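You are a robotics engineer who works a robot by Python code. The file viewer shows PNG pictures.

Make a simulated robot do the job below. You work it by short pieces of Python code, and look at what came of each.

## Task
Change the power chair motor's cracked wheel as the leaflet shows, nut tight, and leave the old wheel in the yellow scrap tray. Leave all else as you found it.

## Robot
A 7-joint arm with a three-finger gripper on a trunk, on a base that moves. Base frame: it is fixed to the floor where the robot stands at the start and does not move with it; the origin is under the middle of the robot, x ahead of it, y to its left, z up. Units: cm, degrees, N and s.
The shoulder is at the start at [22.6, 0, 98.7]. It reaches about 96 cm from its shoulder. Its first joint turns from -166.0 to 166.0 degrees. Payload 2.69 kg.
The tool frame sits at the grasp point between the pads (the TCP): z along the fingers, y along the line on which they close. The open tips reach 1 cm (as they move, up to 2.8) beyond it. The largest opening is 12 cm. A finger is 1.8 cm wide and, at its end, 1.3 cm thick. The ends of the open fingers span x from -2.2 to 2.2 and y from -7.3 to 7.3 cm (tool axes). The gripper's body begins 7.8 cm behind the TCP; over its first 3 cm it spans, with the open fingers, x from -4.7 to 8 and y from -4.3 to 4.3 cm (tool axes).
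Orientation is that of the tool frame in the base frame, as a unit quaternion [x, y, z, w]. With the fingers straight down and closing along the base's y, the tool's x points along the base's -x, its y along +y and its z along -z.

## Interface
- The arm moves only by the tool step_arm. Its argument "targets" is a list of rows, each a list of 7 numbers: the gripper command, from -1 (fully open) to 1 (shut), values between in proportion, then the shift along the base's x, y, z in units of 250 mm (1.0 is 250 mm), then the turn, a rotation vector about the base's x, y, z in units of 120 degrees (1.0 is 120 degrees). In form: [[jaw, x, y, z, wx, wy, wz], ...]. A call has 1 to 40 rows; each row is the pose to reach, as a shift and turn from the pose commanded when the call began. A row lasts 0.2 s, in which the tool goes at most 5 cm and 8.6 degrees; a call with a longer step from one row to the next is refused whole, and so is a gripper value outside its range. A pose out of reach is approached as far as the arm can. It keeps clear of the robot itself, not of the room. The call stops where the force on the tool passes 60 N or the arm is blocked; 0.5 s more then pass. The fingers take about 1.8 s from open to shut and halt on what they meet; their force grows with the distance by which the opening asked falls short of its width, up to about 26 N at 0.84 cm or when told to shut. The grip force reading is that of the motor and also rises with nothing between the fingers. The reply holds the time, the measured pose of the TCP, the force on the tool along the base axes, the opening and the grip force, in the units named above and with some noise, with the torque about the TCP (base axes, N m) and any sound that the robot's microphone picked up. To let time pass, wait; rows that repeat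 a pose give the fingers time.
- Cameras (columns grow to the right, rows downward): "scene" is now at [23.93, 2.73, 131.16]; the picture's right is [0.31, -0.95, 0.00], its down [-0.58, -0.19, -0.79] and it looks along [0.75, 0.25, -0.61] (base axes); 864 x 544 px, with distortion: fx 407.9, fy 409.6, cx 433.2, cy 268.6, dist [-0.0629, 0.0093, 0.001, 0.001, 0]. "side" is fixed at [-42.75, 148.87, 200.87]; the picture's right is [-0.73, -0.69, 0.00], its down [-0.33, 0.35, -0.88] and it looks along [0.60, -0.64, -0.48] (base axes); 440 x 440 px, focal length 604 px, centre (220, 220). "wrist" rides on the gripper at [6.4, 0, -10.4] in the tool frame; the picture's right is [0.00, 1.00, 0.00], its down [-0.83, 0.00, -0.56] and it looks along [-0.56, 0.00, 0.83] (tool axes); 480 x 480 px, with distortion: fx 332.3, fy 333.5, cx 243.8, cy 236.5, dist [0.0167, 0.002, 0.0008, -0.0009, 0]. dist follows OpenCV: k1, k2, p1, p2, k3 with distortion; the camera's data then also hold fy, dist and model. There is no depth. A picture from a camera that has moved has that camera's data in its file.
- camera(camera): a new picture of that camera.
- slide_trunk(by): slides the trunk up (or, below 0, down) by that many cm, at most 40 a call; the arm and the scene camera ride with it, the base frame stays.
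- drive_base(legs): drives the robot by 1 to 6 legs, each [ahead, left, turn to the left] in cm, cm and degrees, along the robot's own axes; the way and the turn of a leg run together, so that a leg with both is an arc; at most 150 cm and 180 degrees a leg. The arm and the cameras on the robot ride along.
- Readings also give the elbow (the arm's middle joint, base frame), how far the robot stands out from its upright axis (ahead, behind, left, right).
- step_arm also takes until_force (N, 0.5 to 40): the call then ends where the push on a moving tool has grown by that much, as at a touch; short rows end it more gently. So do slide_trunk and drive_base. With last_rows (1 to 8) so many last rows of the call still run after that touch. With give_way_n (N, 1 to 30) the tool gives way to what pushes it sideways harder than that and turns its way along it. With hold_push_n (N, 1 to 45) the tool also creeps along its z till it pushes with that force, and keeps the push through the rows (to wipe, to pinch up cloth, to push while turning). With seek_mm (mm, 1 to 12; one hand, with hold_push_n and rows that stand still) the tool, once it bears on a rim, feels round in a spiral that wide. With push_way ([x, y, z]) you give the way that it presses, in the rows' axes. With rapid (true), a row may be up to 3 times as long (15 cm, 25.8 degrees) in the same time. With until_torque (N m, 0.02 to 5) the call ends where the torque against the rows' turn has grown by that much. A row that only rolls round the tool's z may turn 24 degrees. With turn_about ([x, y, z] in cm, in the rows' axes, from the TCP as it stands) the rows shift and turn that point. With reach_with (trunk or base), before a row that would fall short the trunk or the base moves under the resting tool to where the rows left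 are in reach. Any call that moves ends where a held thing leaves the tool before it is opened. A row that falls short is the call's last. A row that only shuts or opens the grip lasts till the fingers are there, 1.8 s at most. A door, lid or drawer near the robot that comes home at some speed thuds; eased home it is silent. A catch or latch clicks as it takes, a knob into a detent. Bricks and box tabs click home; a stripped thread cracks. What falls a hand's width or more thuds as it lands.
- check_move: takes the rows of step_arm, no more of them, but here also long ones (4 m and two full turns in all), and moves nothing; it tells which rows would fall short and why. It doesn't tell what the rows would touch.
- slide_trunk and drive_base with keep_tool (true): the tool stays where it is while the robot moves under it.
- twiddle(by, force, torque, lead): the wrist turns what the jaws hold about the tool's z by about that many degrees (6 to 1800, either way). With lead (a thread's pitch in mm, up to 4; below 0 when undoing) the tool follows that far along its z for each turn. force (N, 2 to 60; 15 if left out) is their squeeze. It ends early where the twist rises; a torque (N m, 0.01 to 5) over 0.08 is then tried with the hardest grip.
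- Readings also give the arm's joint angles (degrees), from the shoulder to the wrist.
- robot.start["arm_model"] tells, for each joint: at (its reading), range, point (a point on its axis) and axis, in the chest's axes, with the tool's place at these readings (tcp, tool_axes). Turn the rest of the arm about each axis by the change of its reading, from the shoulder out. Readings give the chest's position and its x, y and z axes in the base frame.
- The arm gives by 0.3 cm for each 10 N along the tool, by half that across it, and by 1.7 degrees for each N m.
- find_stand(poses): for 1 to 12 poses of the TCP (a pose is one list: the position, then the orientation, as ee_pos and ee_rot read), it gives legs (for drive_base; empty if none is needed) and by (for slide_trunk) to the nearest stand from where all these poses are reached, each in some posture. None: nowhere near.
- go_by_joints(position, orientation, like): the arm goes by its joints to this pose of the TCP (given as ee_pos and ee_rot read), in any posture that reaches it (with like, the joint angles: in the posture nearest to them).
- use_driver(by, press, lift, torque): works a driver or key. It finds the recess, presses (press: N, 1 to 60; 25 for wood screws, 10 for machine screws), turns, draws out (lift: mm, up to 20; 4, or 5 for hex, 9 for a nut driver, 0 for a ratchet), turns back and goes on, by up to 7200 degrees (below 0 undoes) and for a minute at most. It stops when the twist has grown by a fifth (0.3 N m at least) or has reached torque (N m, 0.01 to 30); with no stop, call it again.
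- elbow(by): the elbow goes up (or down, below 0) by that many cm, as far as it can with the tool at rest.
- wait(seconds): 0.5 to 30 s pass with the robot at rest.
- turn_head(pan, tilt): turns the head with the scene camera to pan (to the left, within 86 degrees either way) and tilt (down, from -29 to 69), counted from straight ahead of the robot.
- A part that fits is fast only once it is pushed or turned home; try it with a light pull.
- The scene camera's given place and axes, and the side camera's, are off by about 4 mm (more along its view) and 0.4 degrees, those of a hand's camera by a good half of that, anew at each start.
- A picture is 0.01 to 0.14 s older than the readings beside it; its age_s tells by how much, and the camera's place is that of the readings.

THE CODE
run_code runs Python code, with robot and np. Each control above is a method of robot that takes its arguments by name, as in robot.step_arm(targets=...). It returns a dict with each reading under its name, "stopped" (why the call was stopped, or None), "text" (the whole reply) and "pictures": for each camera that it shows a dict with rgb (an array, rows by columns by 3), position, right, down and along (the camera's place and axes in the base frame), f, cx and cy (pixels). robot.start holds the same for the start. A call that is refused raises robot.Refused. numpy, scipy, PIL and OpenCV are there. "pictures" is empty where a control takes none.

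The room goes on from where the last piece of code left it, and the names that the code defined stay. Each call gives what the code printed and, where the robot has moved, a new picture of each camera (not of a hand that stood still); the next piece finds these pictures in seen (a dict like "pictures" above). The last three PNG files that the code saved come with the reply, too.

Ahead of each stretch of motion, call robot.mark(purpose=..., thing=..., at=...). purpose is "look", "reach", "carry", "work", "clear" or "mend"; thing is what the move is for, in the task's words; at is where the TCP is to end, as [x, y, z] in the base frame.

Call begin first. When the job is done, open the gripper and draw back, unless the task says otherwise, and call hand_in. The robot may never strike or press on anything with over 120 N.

Request:
begin()

```text
The code runs in /workdir/runs/start0.
clock: 0.0
ee_pos: [57.32, -2.91, 102.13]
ee_rot: [0.0, 1.0, 0.0, 0.0]
wrist_force: [-0.1, 0.6, -0.2]
torque: [-0.01, 0.05, -0.01]
opening: 12.02
grip_force: 0.0
joint angles: [-60.0, 110.4, 57.6, 116.2, 55.9, 107.2, 112.4]
elbow: [41.82, 26.73, 113.37]
trunk travel left (down, up): [-56.4, 4.9]
robot x, y, heading: [-0.07, -0.19, -0.2]
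stands out: [62.0, 30.6, 33.6, 30.6]
chest position: [12.63, -0.02, 98.76]
chest axes: [[1.0, 0.0, 0.0], [0.0, 1.0, 0.0], [0.0, 0.0, 1.0]]
head pan, tilt: [18.1, 37.4]
at 0 s; pictures: scene, wrist, side
```

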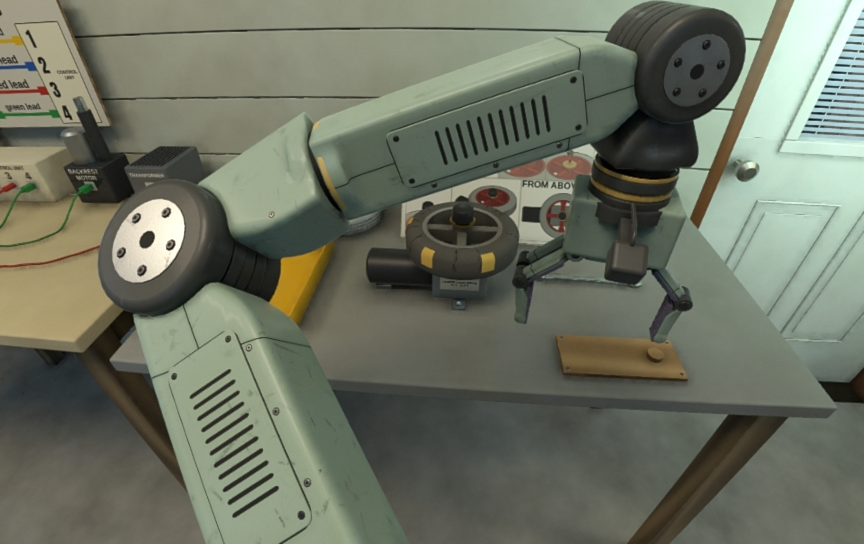

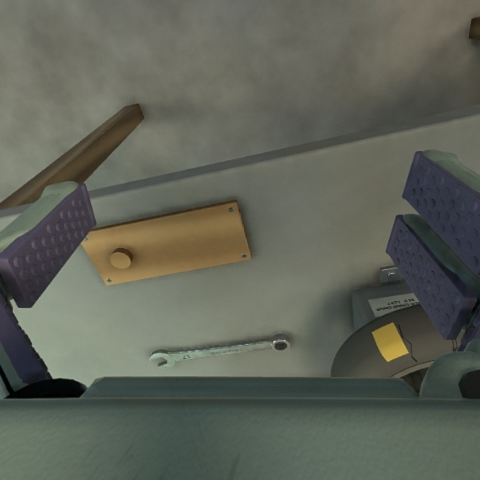

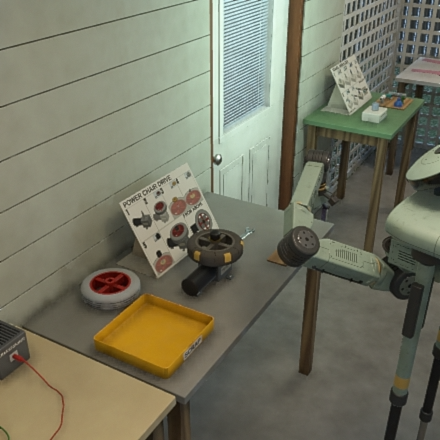

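```python
from PIL import Image
import cv2, json
print(robot.start.keys())
for k,v in robot.start.items():
    if k!='pictures': print(k, v)
P=robot.start['pictures']
for k,p in P.items():
    print(k,{a:b for a,b in p.items() if a!='rgb'})
def crop(p,x0,y0,x1,y1,s,name):
    im=Image.fromarray(np.asarray(p['rgb']).astype(np.uint8)).crop((x0,y0,x1,y1))
    im=im.resize((int((x1-x0)*s),int((y1-y0)*s)),Image.LANCZOS); im.save(name)
crop(P['side'],60,140,300,390,4,'a.png')
crop(P['scene'],330,130,700,400,3,'b.png')
crop(P['wrist'],0,150,480,420,2.5,'c.png')
```

```text
dict_keys(['stopped', 'text', 'clock', 'ee_pos', 'ee_rot', 'wrist_force', 'torque', 'opening', 'grip_force', 'joint angles', 'elbow', 'trunk travel left (down, up)', 'robot x, y, heading', 'stands out', 'chest position', 'chest axes', 'head pan, tilt', 'pictures', 'arm_model'])
stopped None
text clock: 0.0
ee_pos: [57.32, -2.91, 102.13]
ee_rot: [0.0, 1.0, 0.0, 0.0]
wrist_force: [-0.1, 0.6, -0.2]
torque: [-0.01, 0.05, -0.01]
opening: 12.02
grip_force: 0.0
joint angles: [-60.0, 110.4, 57.6, 116.2, 55.9, 107.2, 112.4]
elbow: [41.82, 26.73, 113.37]
trunk travel left (down, up): [-56.4, 4.9]
robot x, y, heading: [-0.07, -0.19, -0.2]
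stands out: [62.0, 30.6, 33.6, 30.6]
chest position: [12.63, -0.02, 98.76]
chest axes: [[1.0, 0.0, 0.0], [0.0, 1.0, 0.0], [0.0, 0.0, 1.0]]
head pan, tilt: [18.1, 37.4]
clock 0.0
ee_pos [57.32, -2.91, 102.13]
ee_rot [0.0, 1.0, 0.0, 0.0]
wrist_force [-0.1, 0.6, -0.2]
torque [-0.01, 0.05, -0.01]
opening 12.02
grip_force 0.0
joint angles [-60.0, 110.4, 57.6, 116.2, 55.9, 107.2, 112.4]
elbow [41.82, 26.73, 113.37]
trunk travel left (down, up) [-56.4, 4.9]
robot x, y, heading [-0.07, -0.19, -0.2]
stands out [62.0, 30.6, 33.6, 30.6]
chest position [12.63, -0.02, 98.76]
chest axes [[1.0, 0.0, 0.0], [0.0, 1.0, 0.0], [0.0, 0.0, 1.0]]
head pan, tilt [18.1, 37.4]
arm_model {'at': [-59.95, 110.42, 57.57, 116.25, 55.93, 107.22, 112.41], 'range': [[-164.0, 164.0], [-66.0, 124.0], [-147.0, 147.0], [2.0, 147.0], [-164.0, 164.0], [-115.0, 115.0], [-172.0, 172.0]], 'point': [[10.0, 0.0, 10.0], [10.0, 0.0, 0.0], [15.07, 8.76, 3.77], [29.14, 27.14, 14.33], [35.81, 18.62, 19.64], [44.71, -2.99, 26.9], [44.72, -2.99, 19.9]], 'axis': [[0.0, 0.0, -1.0], [0.8656, -0.5007, 0.0], [0.4693, 0.8112, 0.3488], [0.6117, -0.0137, -0.791], [0.3637, -0.883, 0.2966], [0.9246, 0.3809, 0.0001], [0.0003, -0.0005, -1.0]], 'slides': [False, False, False, False, False, False, False], 'tcp': [44.72, -3.0, 3.36], 'tool_axes': [[-1.0, 0.0004, -0.0003], [0.0004, 1.0, -0.0005], [0.0003, -0.0005, -1.0]]}
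scene {'position': array([ 23.93,   2.73, 131.16]), 'right': array([ 0.3113, -0.9503,  0.    ]), 'down': array([-0.5776, -0.1893, -0.794 ]), 'along': array([ 0.7546,  0.2472, -0.6079]), 'f': 407.9, 'cx': 433.2, 'cy': 268.6, 'fy': 409.6, 'dist': array([-0.0629,  0.0093,  0.001 ,  0.001 ,  0.    ]), 'model': 'radial', 'age_s': 0.132}
wrist {'position': array([ 50.92,  -2.98, 112.47]), 'right': array([-0.0046,  1.    , -0.0021]), 'down': array([0.8312, 0.005 , 0.5558]), 'along': array([ 5.558e-01,  8.000e-04, -8.313e-01]), 'f': 332.3, 'cx': 243.8, 'cy': 236.5, 'fy': 333.5, 'dist': array([ 0.0167,  0.002 ,  0.0008, -0.0009,  0.    ]), 'model': 'radial', 'age_s': 0.115}
side {'position': array([-42.75, 148.87, 200.87]), 'right': array([-0.7259, -0.6878,  0.    ]), 'down': array([-0.3295,  0.3478, -0.8778]), 'along': array([ 0.6037, -0.6372, -0.4791]), 'f': 604.4, 'cx': 220.0, 'cy': 220.0, 'age_s': 0.125}
at 0 s; pictures: a.png, b.png, c.png
```

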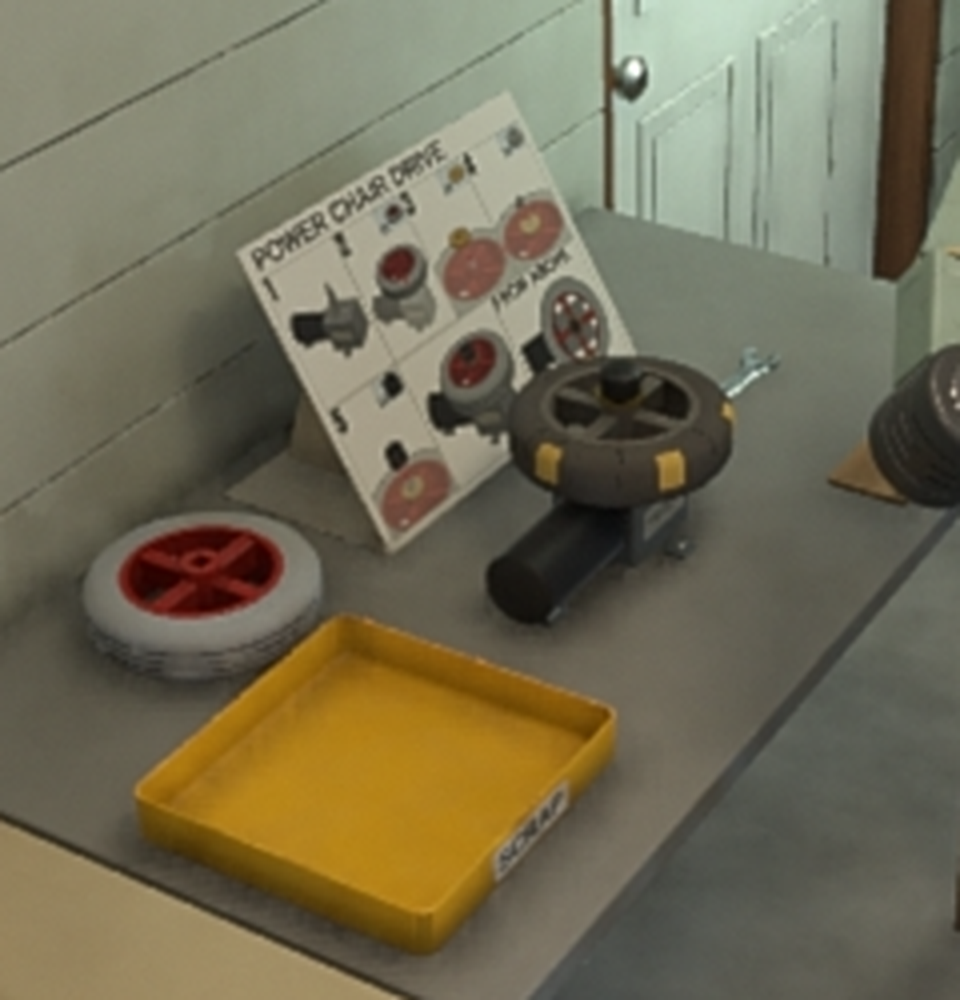

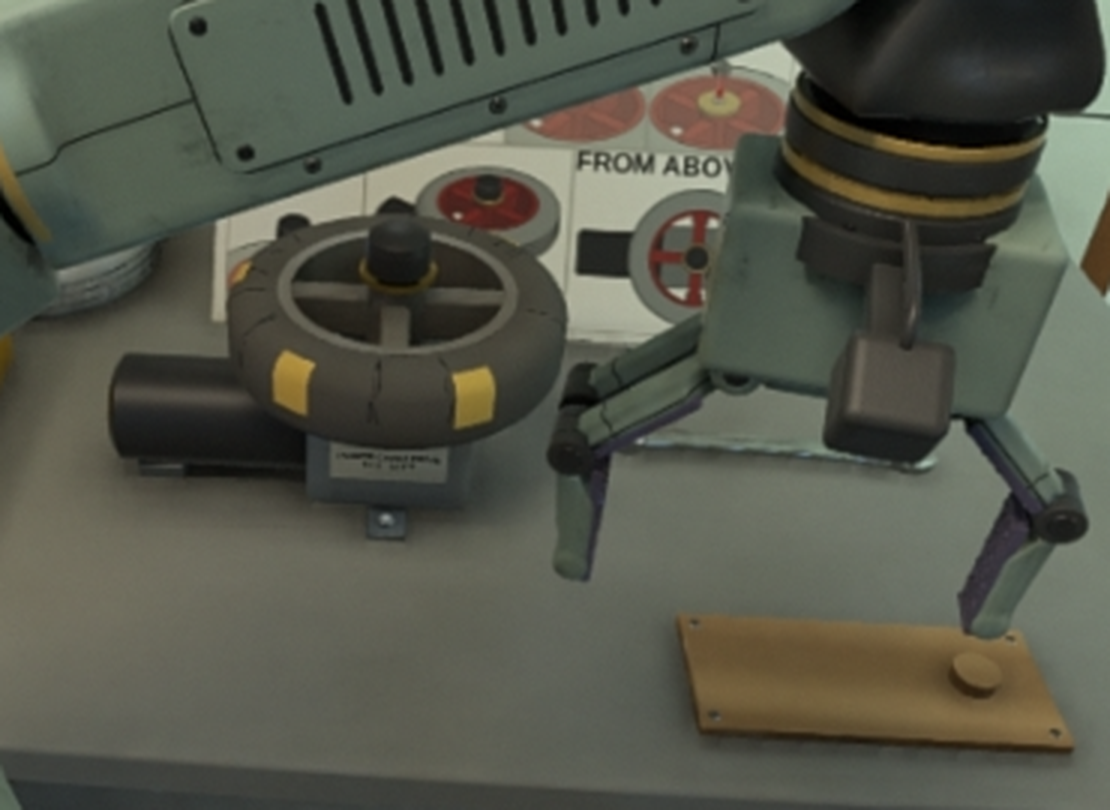

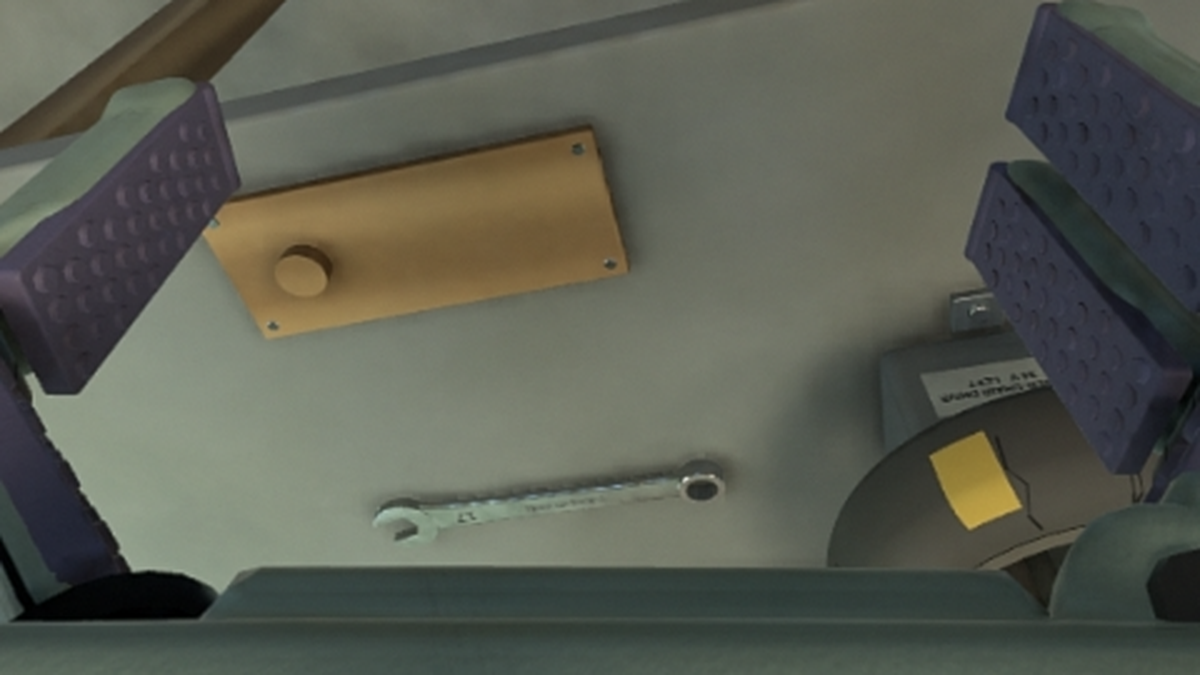

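```python
from scipy.spatial.transform import Rotation as Rot
from scipy.optimize import least_squares
np.set_printoptions(precision=3,suppress=True)
def KD(p):
    K=np.array([[p['f'],0,p['cx']],[0,p.get('fy',p['f']),p['cy']],[0,0,1.]]); D=np.array(p.get('dist',np.zeros(5)),float)
    return K,D
def camR(p): return np.array([p['right'],p['down'],p['along']],float)
def ray(p,u,v):
    K,D=KD(p)
    x=cv2.undistortPoints(np.array([[[u,v]]],float),K,D)[0,0]
    d=camR(p).T@np.array([x[0],x[1],1.]); return np.array(p['position'],float),d/np.linalg.norm(d)
def proj(p,X):
    K,D=KD(p); X=np.atleast_2d(np.array(X,float))
    Xc=(X-np.array(p['position']))@camR(p).T
    return cv2.projectPoints(Xc.reshape(-1,1,3),np.zeros(3),np.zeros(3),K,D)[0].reshape(-1,2)
def onz(p,u,v,z):
    o,d=ray(p,u,v); return o+d*(z-o[2])/d[2]
def tri(*obs):
    A=np.zeros((3,3));b=np.zeros(3);rs=[]
    for p,u,v in obs:
        o,d=ray(p,u,v);M=np.eye(3)-np.outer(d,d);A+=M;b+=M@o;rs.append((o,M))
    X=np.linalg.solve(A,b); return X,[round(float(np.linalg.norm(M@(X-o))),2) for o,M in rs]
S,W,SD=P['scene'],P['wrist'],P['side']
def sc(x,y): return (S,330+x/3-0.5,130+y/3-0.5)
def wr(x,y): return (W,x/2.5-0.5,150+y/2.5-0.5)
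def sd(x,y): return (SD,60+x/4-0.5,140+y/4-0.5)
print('screw nl',tri(sc(713,716),wr(577,149)))
print('screw fl',tri(sc(694,623),wr(609,264)))
print('screw fr',tri(sc(1010,638),wr(273,326)))
print('screw nr',tri(sc(1055,734),wr(214,222)))
print('boss',tri(sc(976,671),wr(301,274)))
print('foot screw',tri(sc(386,520),wr(978,310),sd(680,546)))
print('cap top',tri(sc(400,226),sd(622,366)))
print('open end',tri(sc(925,463),wr(402,520),sd(757,362)))
```

```text
screw nl (array([68.057, -4.347, 81.686]), [0.05, 0.05])
screw fl (array([73.858, -2.922, 82.068]), [0.11, 0.11])
screw fr (array([ 77.274, -19.071,  82.603]), [0.2, 0.2])
screw nr (array([ 72.168, -21.039,  81.431]), [0.24, 0.24])
boss (array([ 73.626, -16.809,  83.247]), [0.17, 0.17])
foot screw (array([78.586, 15.848, 79.89 ]), [0.34, 0.29, 0.07])
cap top (array([84.413, 17.307, 97.022]), [0.34, 0.34])
open end (array([ 98.231, -17.106,  77.712]), [0.54, 0.46, 0.22])
at 0 s; pictures: none, as the robot has not moved
```

```python
print('table corner left', tri((S,111,360),(SD,187,399)))
print('table corner right', tri((S,836,407),(SD,334,224)))
print('board nl', tri(sc(699,733),sd(829,481),wr(593,127)))
print('leaflet bl', tri(sc(214,320),sd(389,550)))
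print('tray corner', tri((S,333,245),sd(343,617)))
for z in (79,80):
    print('z',z)
    for n,o,dz in [('tray c1',sd(137,792),4),('tray c2',sd(343,617),4),('tray c3',sd(617,710),4),('tray c4',sd(428,912),4),('new wheel',sd(203,556),4),('leaf bl',sd(389,550),0),('edge l',(S,330,378),0),('edge r',(S,836,407),0),('edge ll',(S,111,360),0),('ring',wr(702,485),0.5),('open',wr(402,520),.5),('boss',wr(301,274),2),('boss',sc(976,671),2)]:
        print(n,onz(*o,z+dz))
for i in range(1):
    r=robot.camera(camera='scene'); print(r.keys())
```

```text
table corner left (array([47.378, 67.12 , 79.323]), [0.3, 0.3])
table corner right (array([ 76.143, -46.37 ,  77.329]), [0.38, 0.38])
board nl (array([72.723, -3.564, 76.992]), [1.67, 4.47, 2.92])
leaflet bl (array([96.687, 34.403, 80.058]), [0.01, 0.01])
tray corner (array([87.865, 46.448, 82.117]), [1.15, 1.15])
z 79
tray c1 [82.652 71.606 83.   ]
tray c2 [88.604 46.385 83.   ]
tray c3 [63.399 39.69  83.   ]
tray c4 [57.137 65.322 83.   ]
new wheel [104.283  48.85   83.   ]
leaf bl [97.926 33.39  79.   ]
edge l [56.916 30.588 79.   ]
edge r [ 75.038 -45.094  79.   ]
edge ll [47.854 67.763 79.   ]
ring [92.346  2.674 79.5  ]
open [ 95.77  -15.927  79.5  ]
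boss [ 75.268 -17.679  81.   ]
boss [ 76.083 -17.91   81.   ]
z 80
tray c1 [81.588 72.261 84.   ]
tray c2 [87.489 47.254 84.   ]
tray c3 [62.498 40.616 84.   ]
tray c4 [56.289 66.03  84.   ]
new wheel [103.035  49.699  84.   ]
leaf bl [96.772 34.338 80.   ]
edge l [56.283 30.054 80.   ]
edge r [ 74.058 -44.177  80.   ]
edge ll [47.396 66.516 80.   ]
ring [91.089  2.503 80.5  ]
open [ 94.409 -15.534  80.5  ]
boss [ 74.494 -17.212  82.   ]
boss [ 75.043 -17.498  82.   ]
dict_keys(['stopped', 'text', 'taken', 'pictures'])
at 0 s; pictures: none, as the robot has not moved
```

```python
def show(r):
    print(r['text'])
robot.mark(purpose='reach',thing='power chair motor (work stand at the table)',at=[74.6,36.5,106.6])
r=robot.slide_trunk(by=4.5); print(r['stopped'],r['ee_pos'])
r=robot.drive_base(legs=[[27.0,-2.0,35]]); show(r)
robot.mark(purpose='look',thing='leaflet',at=r['ee_pos'])
r=robot.turn_head(pan=-40,tilt=45); show(r)
last=r
```

```text
None [57.37, -2.85, 106.48]
clock: 3.5
ee_pos: [74.5, 35.86, 106.54]
ee_rot: [-0.297, 0.955, -0.001, 0.0]
wrist_force: [0.0, 0.0, -0.1]
torque: [0.01, 0.05, 0.01]
opening: 12.02
grip_force: 0.1
joint angles: [-60.0, 110.5, 57.5, 116.1, 55.9, 107.3, 112.5]
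elbow: [44.69, 51.79, 117.57]
trunk travel left (down, up): [-60.8, 0.5]
robot x, y, heading: [25.39, 6.02, 34.6]
stands out: [62.1, 30.6, 33.6, 30.6]
chest position: [35.94, 12.84, 103.18]
chest axes: [[0.825, 0.5651, -0.0001], [-0.5651, 0.825, -0.0001], [0.0001, 0.0002, 1.0]]
head pan, tilt: [18.1, 37.4]
clock: 5.2
ee_pos: [74.53, 35.88, 106.55]
ee_rot: [-0.297, 0.955, 0.0, 0.0]
wrist_force: [0.2, 0.0, 0.9]
torque: [0.01, 0.04, -0.01]
opening: 12.02
grip_force: 0.1
joint angles: [-60.0, 110.5, 57.5, 116.1, 55.9, 107.3, 112.5]
elbow: [44.69, 51.79, 117.57]
trunk travel left (down, up): [-60.8, 0.5]
robot x, y, heading: [25.43, 6.04, 34.6]
stands out: [62.1, 30.6, 33.6, 30.6]
chest position: [35.97, 12.85, 103.18]
chest axes: [[0.8248, 0.5654, 0.0], [-0.5654, 0.8248, 0.0], [0.0, 0.0, 1.0]]
head pan, tilt: [-39.9, 44.9]
at 5 s; pictures: scene, wrist, side
```

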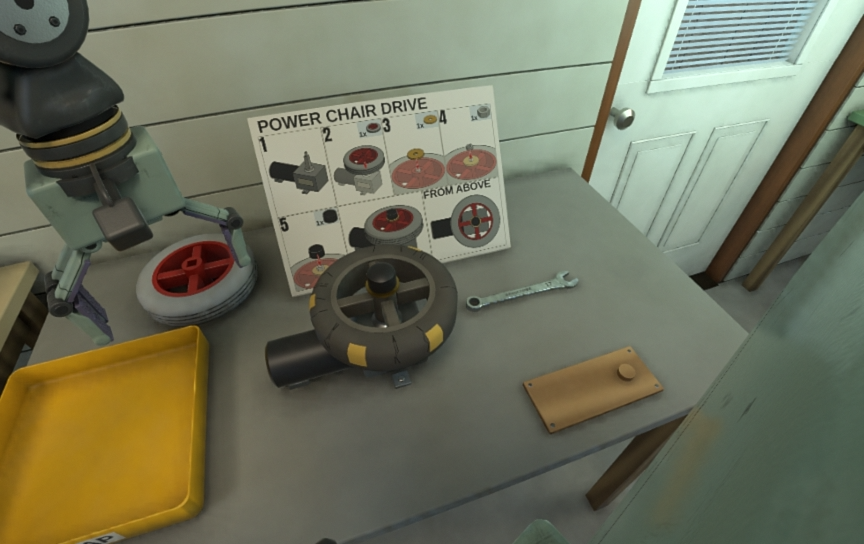

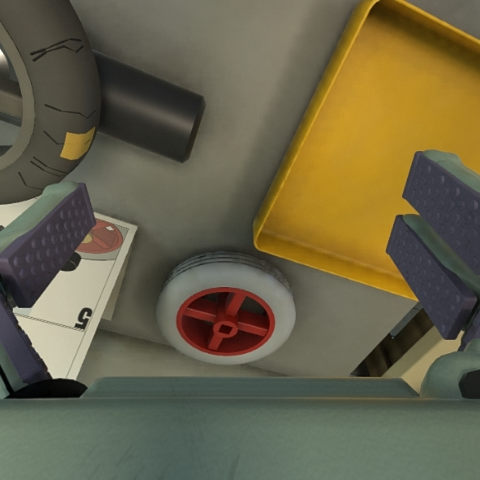

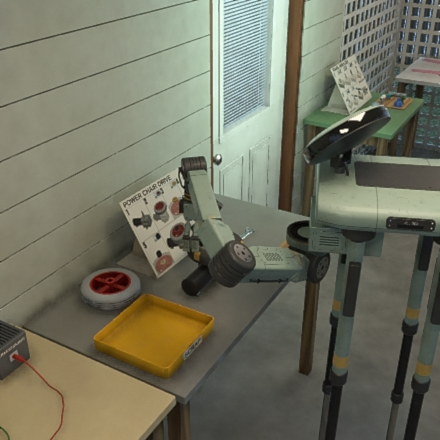

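```python
def avg(cam,n=6):
    ps=[robot.camera(camera=cam)['pictures'][cam] for i in range(n)]
    p=dict(ps[-1]); p['rgb']=np.mean([np.asarray(q['rgb'],float) for q in ps],0)
    for k in ('position','right','down','along'): p[k]=np.mean([q[k] for q in ps],0)
    return p
def crop(p,x0,y0,x1,y1,s,name,gam=1.0,pts=None):
    a=np.asarray(p['rgb'],np.float32)[y0:y1,x0:x1]
    a=cv2.resize(a,None,fx=s,fy=s,interpolation=cv2.INTER_CUBIC)
    a=(255*(np.clip(a,0,255)/255)**gam).astype(np.uint8).copy()
    if pts is not None:
        for u,v in np.atleast_2d(pts):
            cv2.circle(a,(int(round((u-x0+.5)*s-.5)),int(round((v-y0+.5)*s-.5))),1,(0,255,255),-1)
    Image.fromarray(a).save(name)
    return lambda x,y:(p,x0+(x+.5)/s-.5,y0+(y+.5)/s-.5)
S1=avg('scene',8);W1=avg('wrist',6);SD1=avg('side',6)
print({a:b for a,b in S1.items() if a!='rgb'})
ca=crop(S1,235,75,525,305,5,'a.png')
cb=crop(S1,255,230,475,400,6,'b.png',0.7)
cc=crop(W1,145,235,310,375,7,'c.png',0.8)
```

```text
{'position': array([ 46.59,  13.9 , 134.46]), 'right': array([-0.096, -0.995,  0.   ]), 'down': array([-0.703,  0.068, -0.708]), 'along': array([ 0.705, -0.068, -0.706]), 'f': 407.9, 'cx': 433.2, 'cy': 268.6, 'fy': 409.6, 'dist': array([-0.063,  0.009,  0.001,  0.001,  0.   ]), 'model': 'radial', 'age_s': 0.12}
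at 5 s; pictures: a.png, b.png, c.png
```

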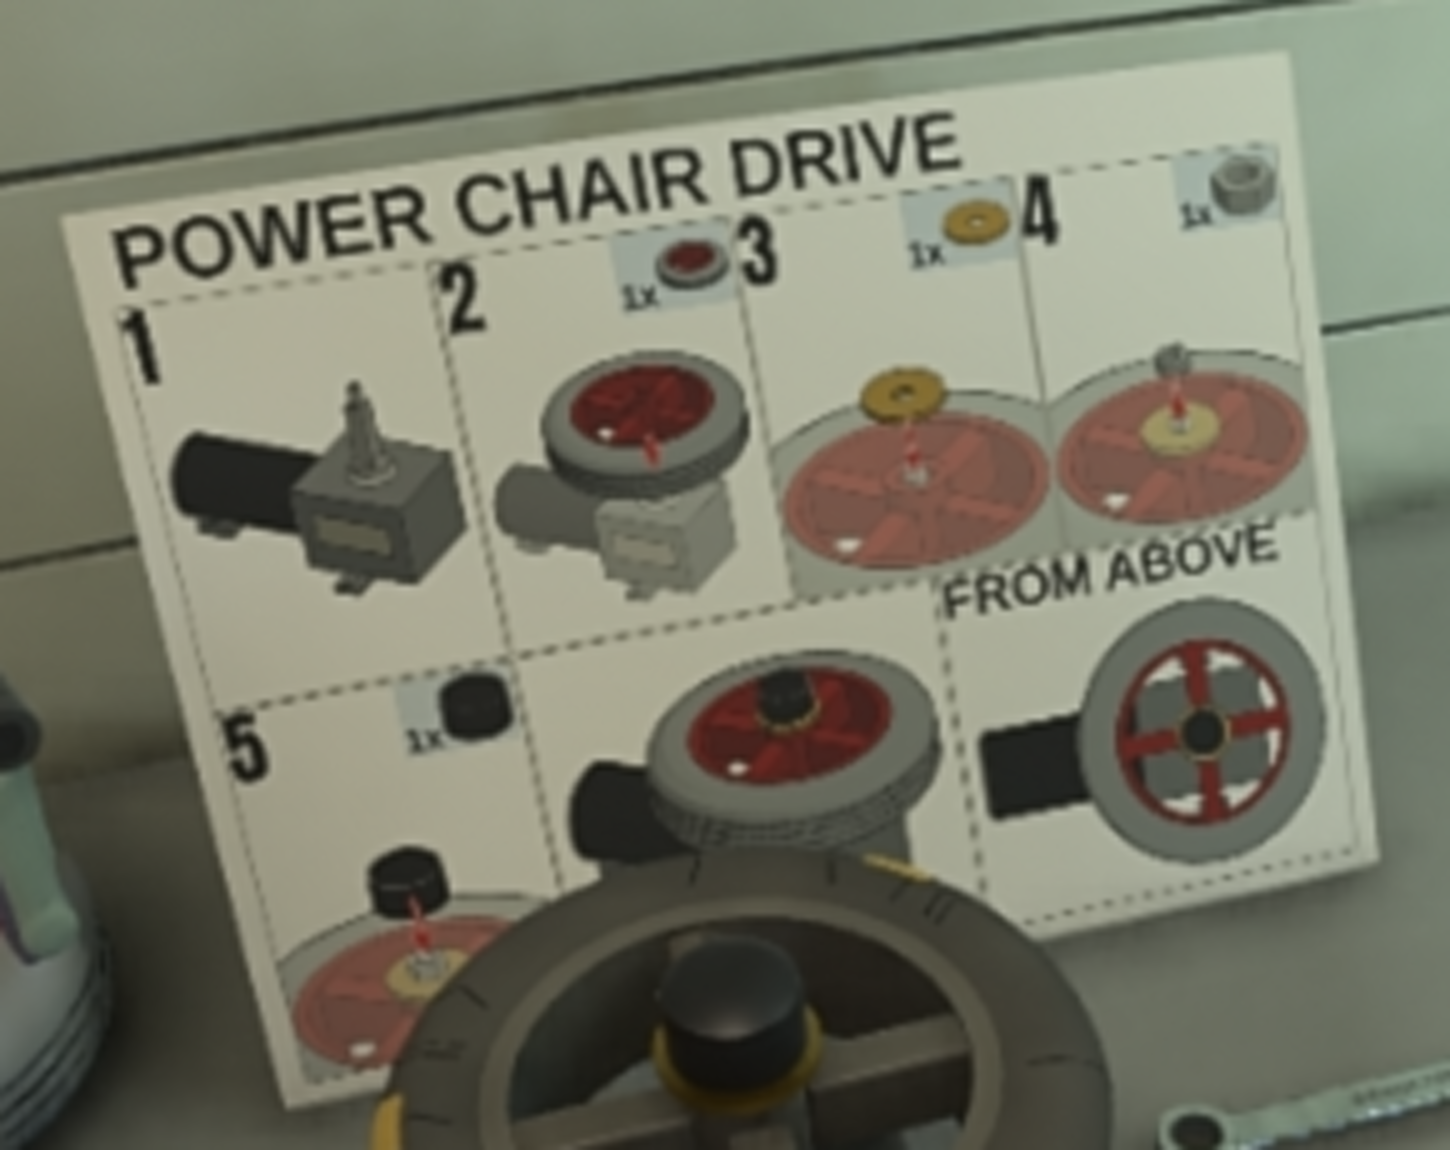

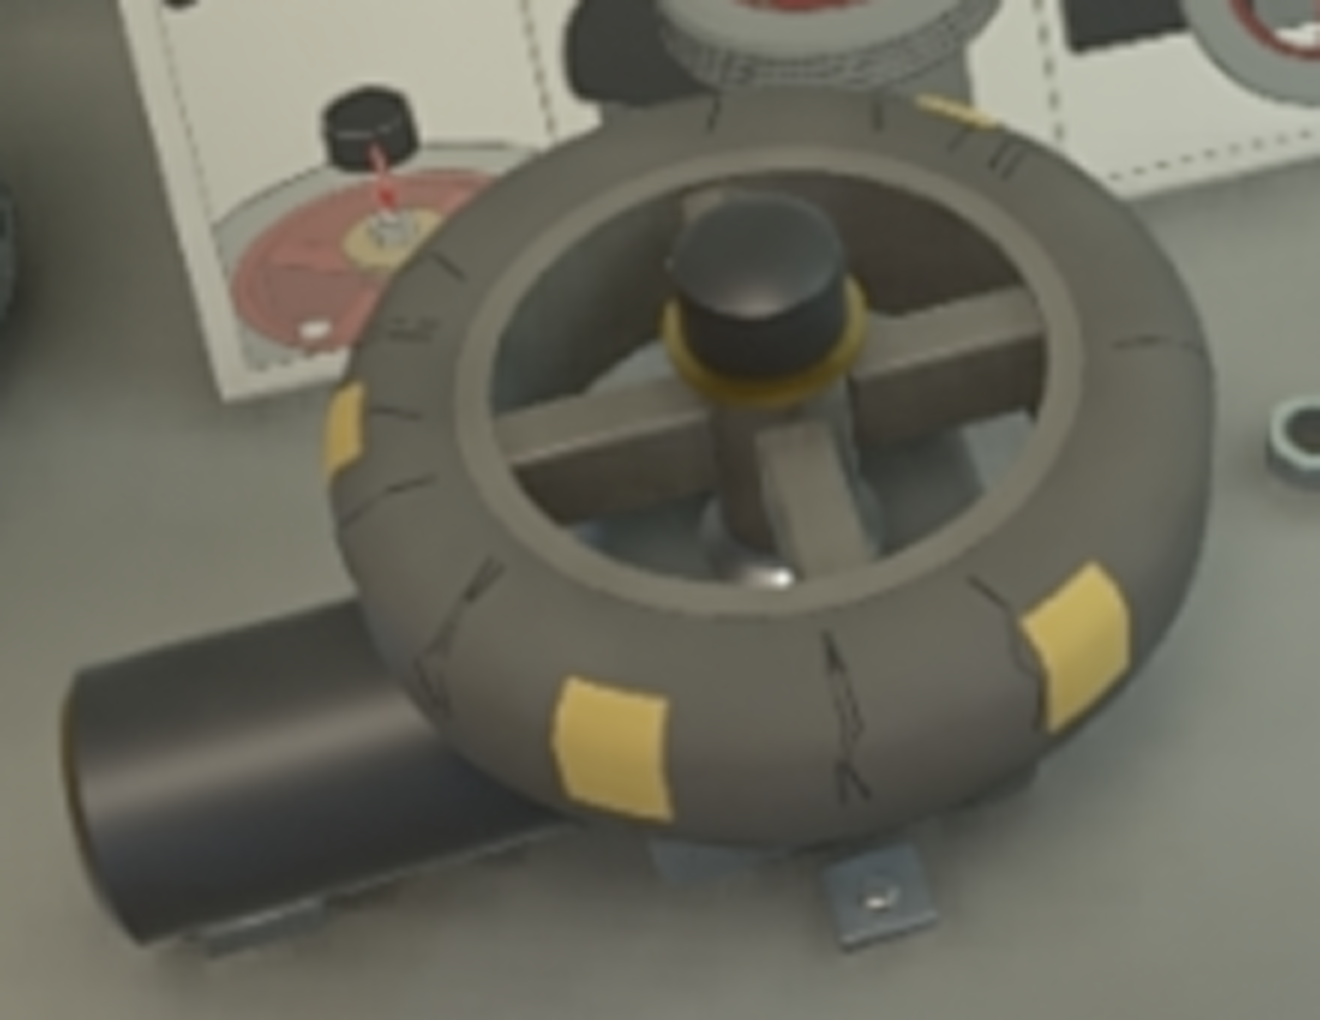

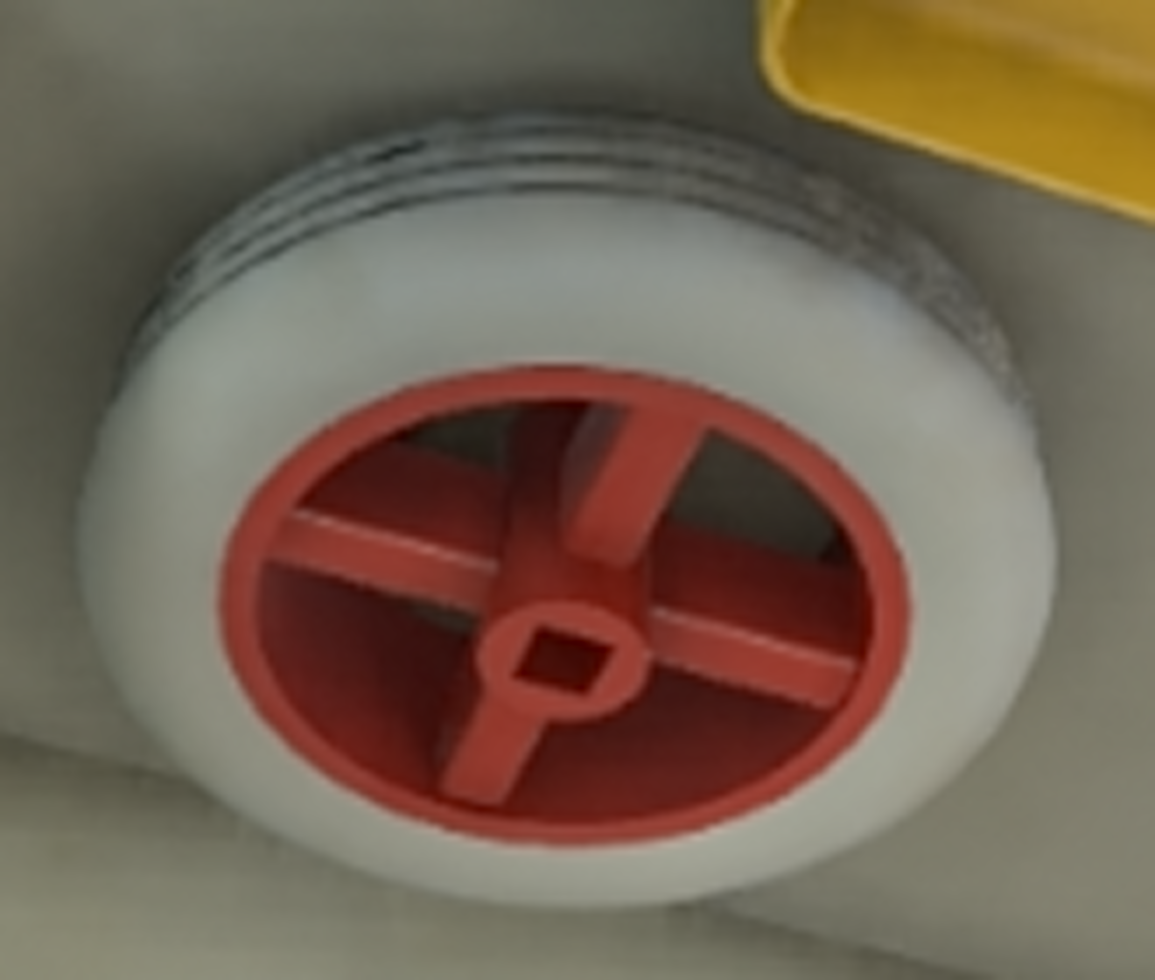

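```python
print('cap top',tri(sc(400,226),sd(622,366),cb(757,252)))
print('foot screw',tri(sc(386,520),wr(978,310),sd(680,546),cb(880,892)))
print('leaflet bl', tri(sc(214,320),sd(389,550),cb(224,400),(W1,137,226)))
print('leaflet tl', tri(sd(237,252),ca(62,217)))
print('leaflet tr', tri(sd(508,91),ca(1288,50)))
cd=crop(S1,455,255,675,440,6,'a.png',0.9)
ce=crop(S1,125,222,270,345,8,'b.png',0.8)
cf=crop(S,395,180,530,315,8,'c.png',0.7)
```

```text
cap top (array([84.353, 17.235, 96.96 ]), [0.42, 0.28, 0.2])
foot screw (array([78.54 , 15.792, 79.896]), [0.37, 0.26, 0.11, 0.16])
leaflet bl (array([96.466, 34.232, 80.079]), [0.14, 0.28, 0.22, 0.52])
leaflet tl (array([110.967,  37.62 , 106.278]), [0.27, 0.27])
leaflet tr (array([120.341,  -3.816, 105.987]), [0.51, 0.51])
at 5 s; pictures: a.png, b.png, c.png
```

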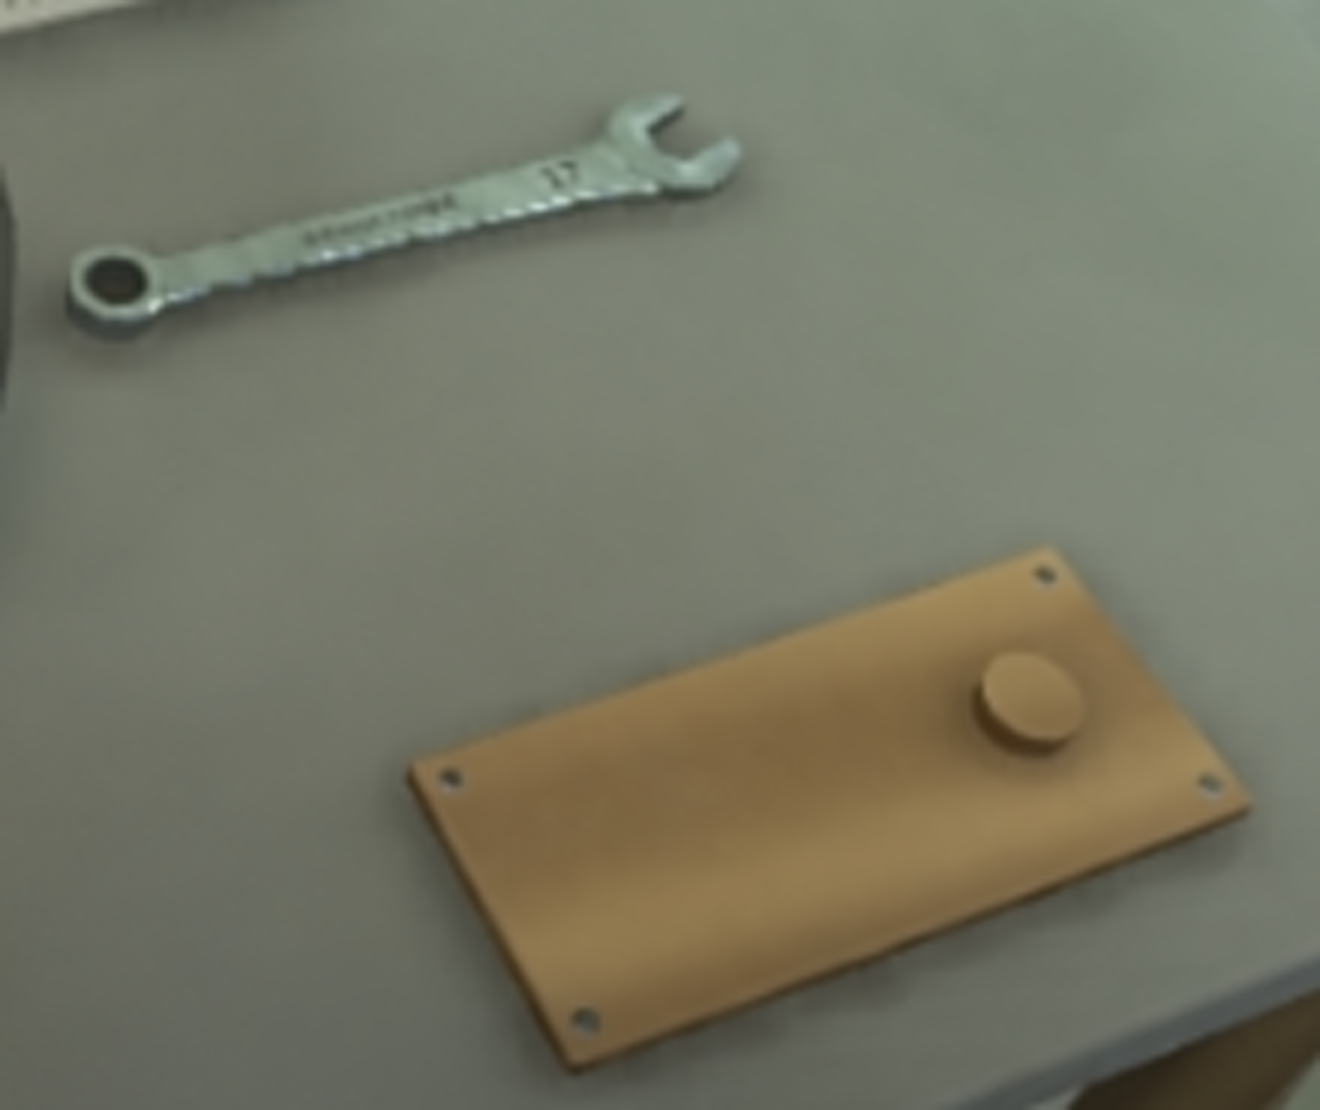

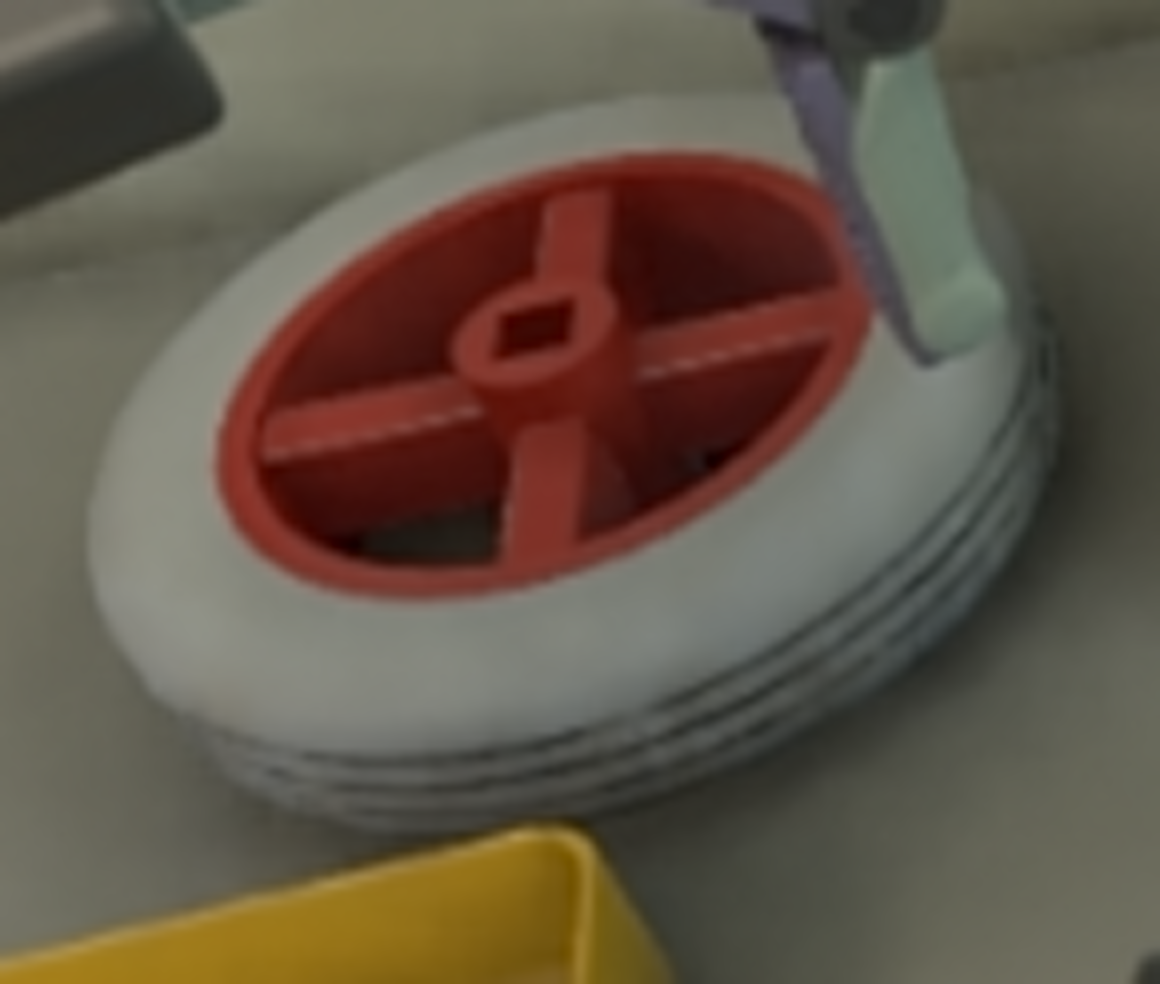

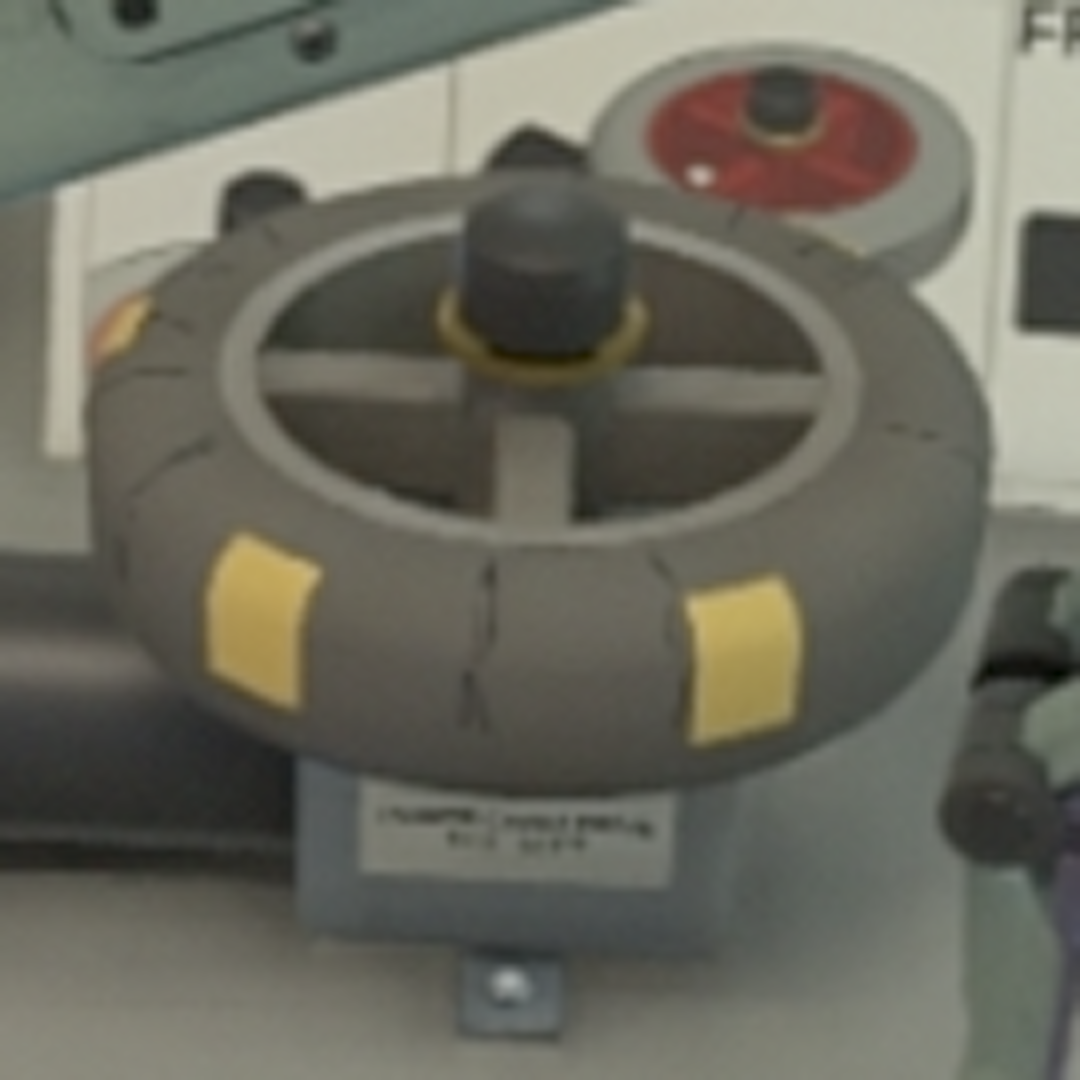

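```python
for p,n in [(S,'scene'),(S1,'scene'),(W,'wrist'),(W1,'wrist'),(SD,'side'),(SD1,'side')]: p['cam']=n
OBS={
'nl':[sc(713,716),wr(577,149),cd(585,1020)],
'fl':[sc(694,623),wr(609,264),cd(450,779)],
'fr':[sc(1010,638),wr(273,326),cd(1044,575)],
'nr':[sc(1055,734),wr(214,222),cd(1210,783)],
'boss':[sc(976,671),wr(301,274),cd(1033,697)],
'foot':[cf(510,985),wr(978,310),sd(680,546),cb(880,890)],
'lbl':[cf(45,457),sd(389,550),cb(224,400),(W1,137,226)],
'ltl':[sd(237,252),ca(62,217)],
'ltr':[sd(508,91),ca(1288,50)],
'cap':[cf(546,222),sd(622,366),cb(757,250)],
'ring':[wr(702,488),cd(115,280)],
'newhub':[cc(564,661),ce(535,330),sd(203,556)],
'p1a':[cf(240,534),cb(570,678)],
'p1b':[cf(321,569),cb(668,699)],
'p1c':[cf(298,711),cb(672,821)],
'p2a':[cf(686,596),cb(1022,622),wr(1022,508)],
'p2b':[cf(780,576),cb(1096,562),wr(970,530)],
'p2c':[cf(694,745),cb(1050,733),wr(984,431)],
'trayc':[ce(565,833),cc(785,88),sd(345,617)],
}
CAL={c:np.zeros(6) for c in ('scene','wrist','side')}
SIG={'scene':[.3,.3,.5]+[np.radians(.3)]*3,'side':[.3,.3,.5]+[np.radians(.3)]*3,'wrist':[.18,.18,.3]+[np.radians(.2)]*3}
def fix(p,cal=None):
    c=(cal or CAL)[p['cam']]; R=camR(p); 
    U,_,Vt=np.linalg.svd(R); R=U@Vt
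    q=dict(p); q['position']=np.array(p['position'])+R.T@c[:3]
    R2=Rot.from_rotvec(c[3:]).as_matrix().T@R
    q['right'],q['down'],q['along']=R2; return q
def ba(extra=None,verbose=True):
    global CAL,PT
    names=list(OBS); X0=np.array([tri(*OBS[n])[0] for n in names]); cams=list(CAL)
    def unpack(x): return {c:x[6*i:6*i+6] for i,c in enumerate(cams)},dict(zip(names,x[18:].reshape(-1,3)))
    def f(x):
        cal,X=unpack(x); r=[cal[c]/SIG[c] for c in cams]; cache={}
        for n in names:
            for p,u,v in OBS[n]:
                if id(p) not in cache: cache[id(p)]=fix(p,cal)
                r.append((proj(cache[id(p)],X[n])[0]-[u,v])/0.6)
        r.append(np.array([X['nl'][2]-X[k][2] for k in ('fl','fr','nr')])/0.02)
        if extra: r.append(np.array(extra(X,cal)))
        return np.concatenate(r)
    s=least_squares(f,np.concatenate([np.concatenate([CAL[c] for c in cams]),X0.ravel()]),loss='soft_l1',f_scale=2)
    CAL,PT=unpack(s.x); sd_=np.sqrt(np.diag(np.linalg.inv(s.jac.T@s.jac))); c2,X2=unpack(sd_)
    if verbose:
        for c in cams: print(c,CAL[c][:3],np.degrees(CAL[c][3:]),'+-',c2[c][:3])
        for n in names: print(n,PT[n],X2[n],[round(float(np.linalg.norm(proj(fix(p),PT[n])[0]-[u,v])),1) for p,u,v in OBS[n]])
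ba()
def Z(o,z): return onz(fix(o[0]),o[1],o[2],z)
def T(*os): return tri(*[(fix(p),u,v) for p,u,v in os])
print('washer',T(cf(544,322),cb(765,325)),'capbottom',T(cf(544,312),cb(764,316)),'rim',T(cf(541,376),cb(770,372)))
print('cap d',np.linalg.norm(Z(cb(670,265),96.7)-Z(cb(846,245),96.7)),'washer d',np.linalg.norm(Z(cb(663,330),94.5)-Z(cb(867,315),94.5)))
print('rim in',np.linalg.norm(Z(cb(490,400),93.5)-Z(cb(1048,350),93.5)),'rim out',np.linalg.norm(Z(cb(456,400),93.5)-Z(cb(1082,350),93.5)))
zz=PT['newhub'][2]
print('hub d',np.linalg.norm(Z(cc(477,655),zz)-Z(cc(652,665),zz)))
sq=np.array([Z(cc(*a),zz) for a in [(541,625),(616,647),(588,695),(512,677)]]);print(sq,np.linalg.norm(sq-np.roll(sq,1,0),axis=1))
print('new rim',T(cc(565,612),ce(548,368)))
print('spoke ends',T(cc(294,513),ce(828,334)),T(cc(855,664),ce(265,461)),T(cc(444,790),ce(611,190)),T(cc(499,805),ce(548,200)))
```

```text
scene [-0.026  0.215  0.622] [0.078 0.116 0.387] +- [0.216 0.217 0.193]
wrist [0.033 0.149 0.007] [-0.118  0.086  0.16 ] +- [0.136 0.146 0.207]
side [-0.004 -0.018 -0.103] [0.111 0.115 0.062] +- [0.29  0.288 0.474]
nl [68.933 -4.33  80.521] [0.113 0.123 0.253] [0.3, 0.2, 0.0]
fl [75.219 -2.902 80.521] [0.136 0.13  0.253] [0.2, 0.3, 0.3]
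fr [ 79.173 -19.901  80.522] [0.159 0.14  0.253] [0.4, 0.2, 0.3]
nr [ 72.851 -21.311  80.521] [0.134 0.137 0.253] [0.3, 0.6, 0.5]
boss [ 75.129 -17.403  81.51 ] [0.213 0.169 0.334] [0.1, 0.1, 0.3]
foot [78.223 15.614 80.441] [0.177 0.148 0.3  ] [0.7, 0.6, 0.2, 0.2]
lbl [96.209 33.97  80.35 ] [0.252 0.141 0.379] [0.8, 0.9, 0.3, 0.5]
ltl [110.946  37.046 106.362] [0.396 0.207 0.344] [0.2, 0.1]
ltr [119.93   -4.127 106.193] [0.761 0.322 0.444] [0.4, 0.2]
cap [84.046 16.946 96.939] [0.264 0.164 0.321] [0.2, 0.5, 0.1]
ring [91.399  2.561 80.805] [0.32  0.16  0.379] [0.0, 0.0]
newhub [100.67   50.717  86.015] [0.285 0.193 0.367] [0.2, 0.3, 0.4]
p1a [76.12  21.155 93.208] [0.274 0.182 0.371] [0.1, 0.0]
p1b [75.398 19.187 93.238] [0.261 0.175 0.362] [0.1, 0.1]
p1c [74.493 19.438 90.266] [0.25  0.173 0.371] [0.1, 0.1]
p2a [76.496 12.01  93.33 ] [0.182 0.156 0.265] [0.2, 0.1, 0.0]
p2b [77.726 10.39  93.392] [0.192 0.154 0.268] [0.2, 0.4, 0.3]
p2c [75.714 11.529 90.425] [0.18  0.154 0.274] [0.6, 0.2, 0.2]
trayc [87.776 46.804 84.497] [0.231 0.181 0.388] [0.3, 0.5, 1.5]
washer (array([84.47 , 17.012, 94.189]), [0.02, 0.02]) capbottom (array([84.528, 17.024, 94.409]), [0.01, 0.01]) rim (array([84.177, 16.988, 92.983]), [0.06, 0.06])
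cap d 3.768570618479952 washer d 4.4941210645767855
rim in 12.364336089887827 rim out 13.869430725862452
hub d 3.4538196980721447
[[100.063  49.765  86.015]
 [ 99.762  51.317  86.015]
 [101.248  51.63   86.015]
 [101.652  50.095  86.015]] [1.623 1.581 1.518 1.587]
new rim (array([99.074, 49.777, 86.356]), [0.07, 0.07])
spoke ends (array([100.756,  44.622,  85.225]), [0.09, 0.09]) (array([99.171, 56.942, 84.136]), [0.06, 0.06]) (array([107.606,  51.949,  84.034]), [0.04, 0.04]) (array([106.104,  52.526,  85.12 ]), [0.04, 0.04])
at 5 s; pictures: none, as the robot has not moved
```

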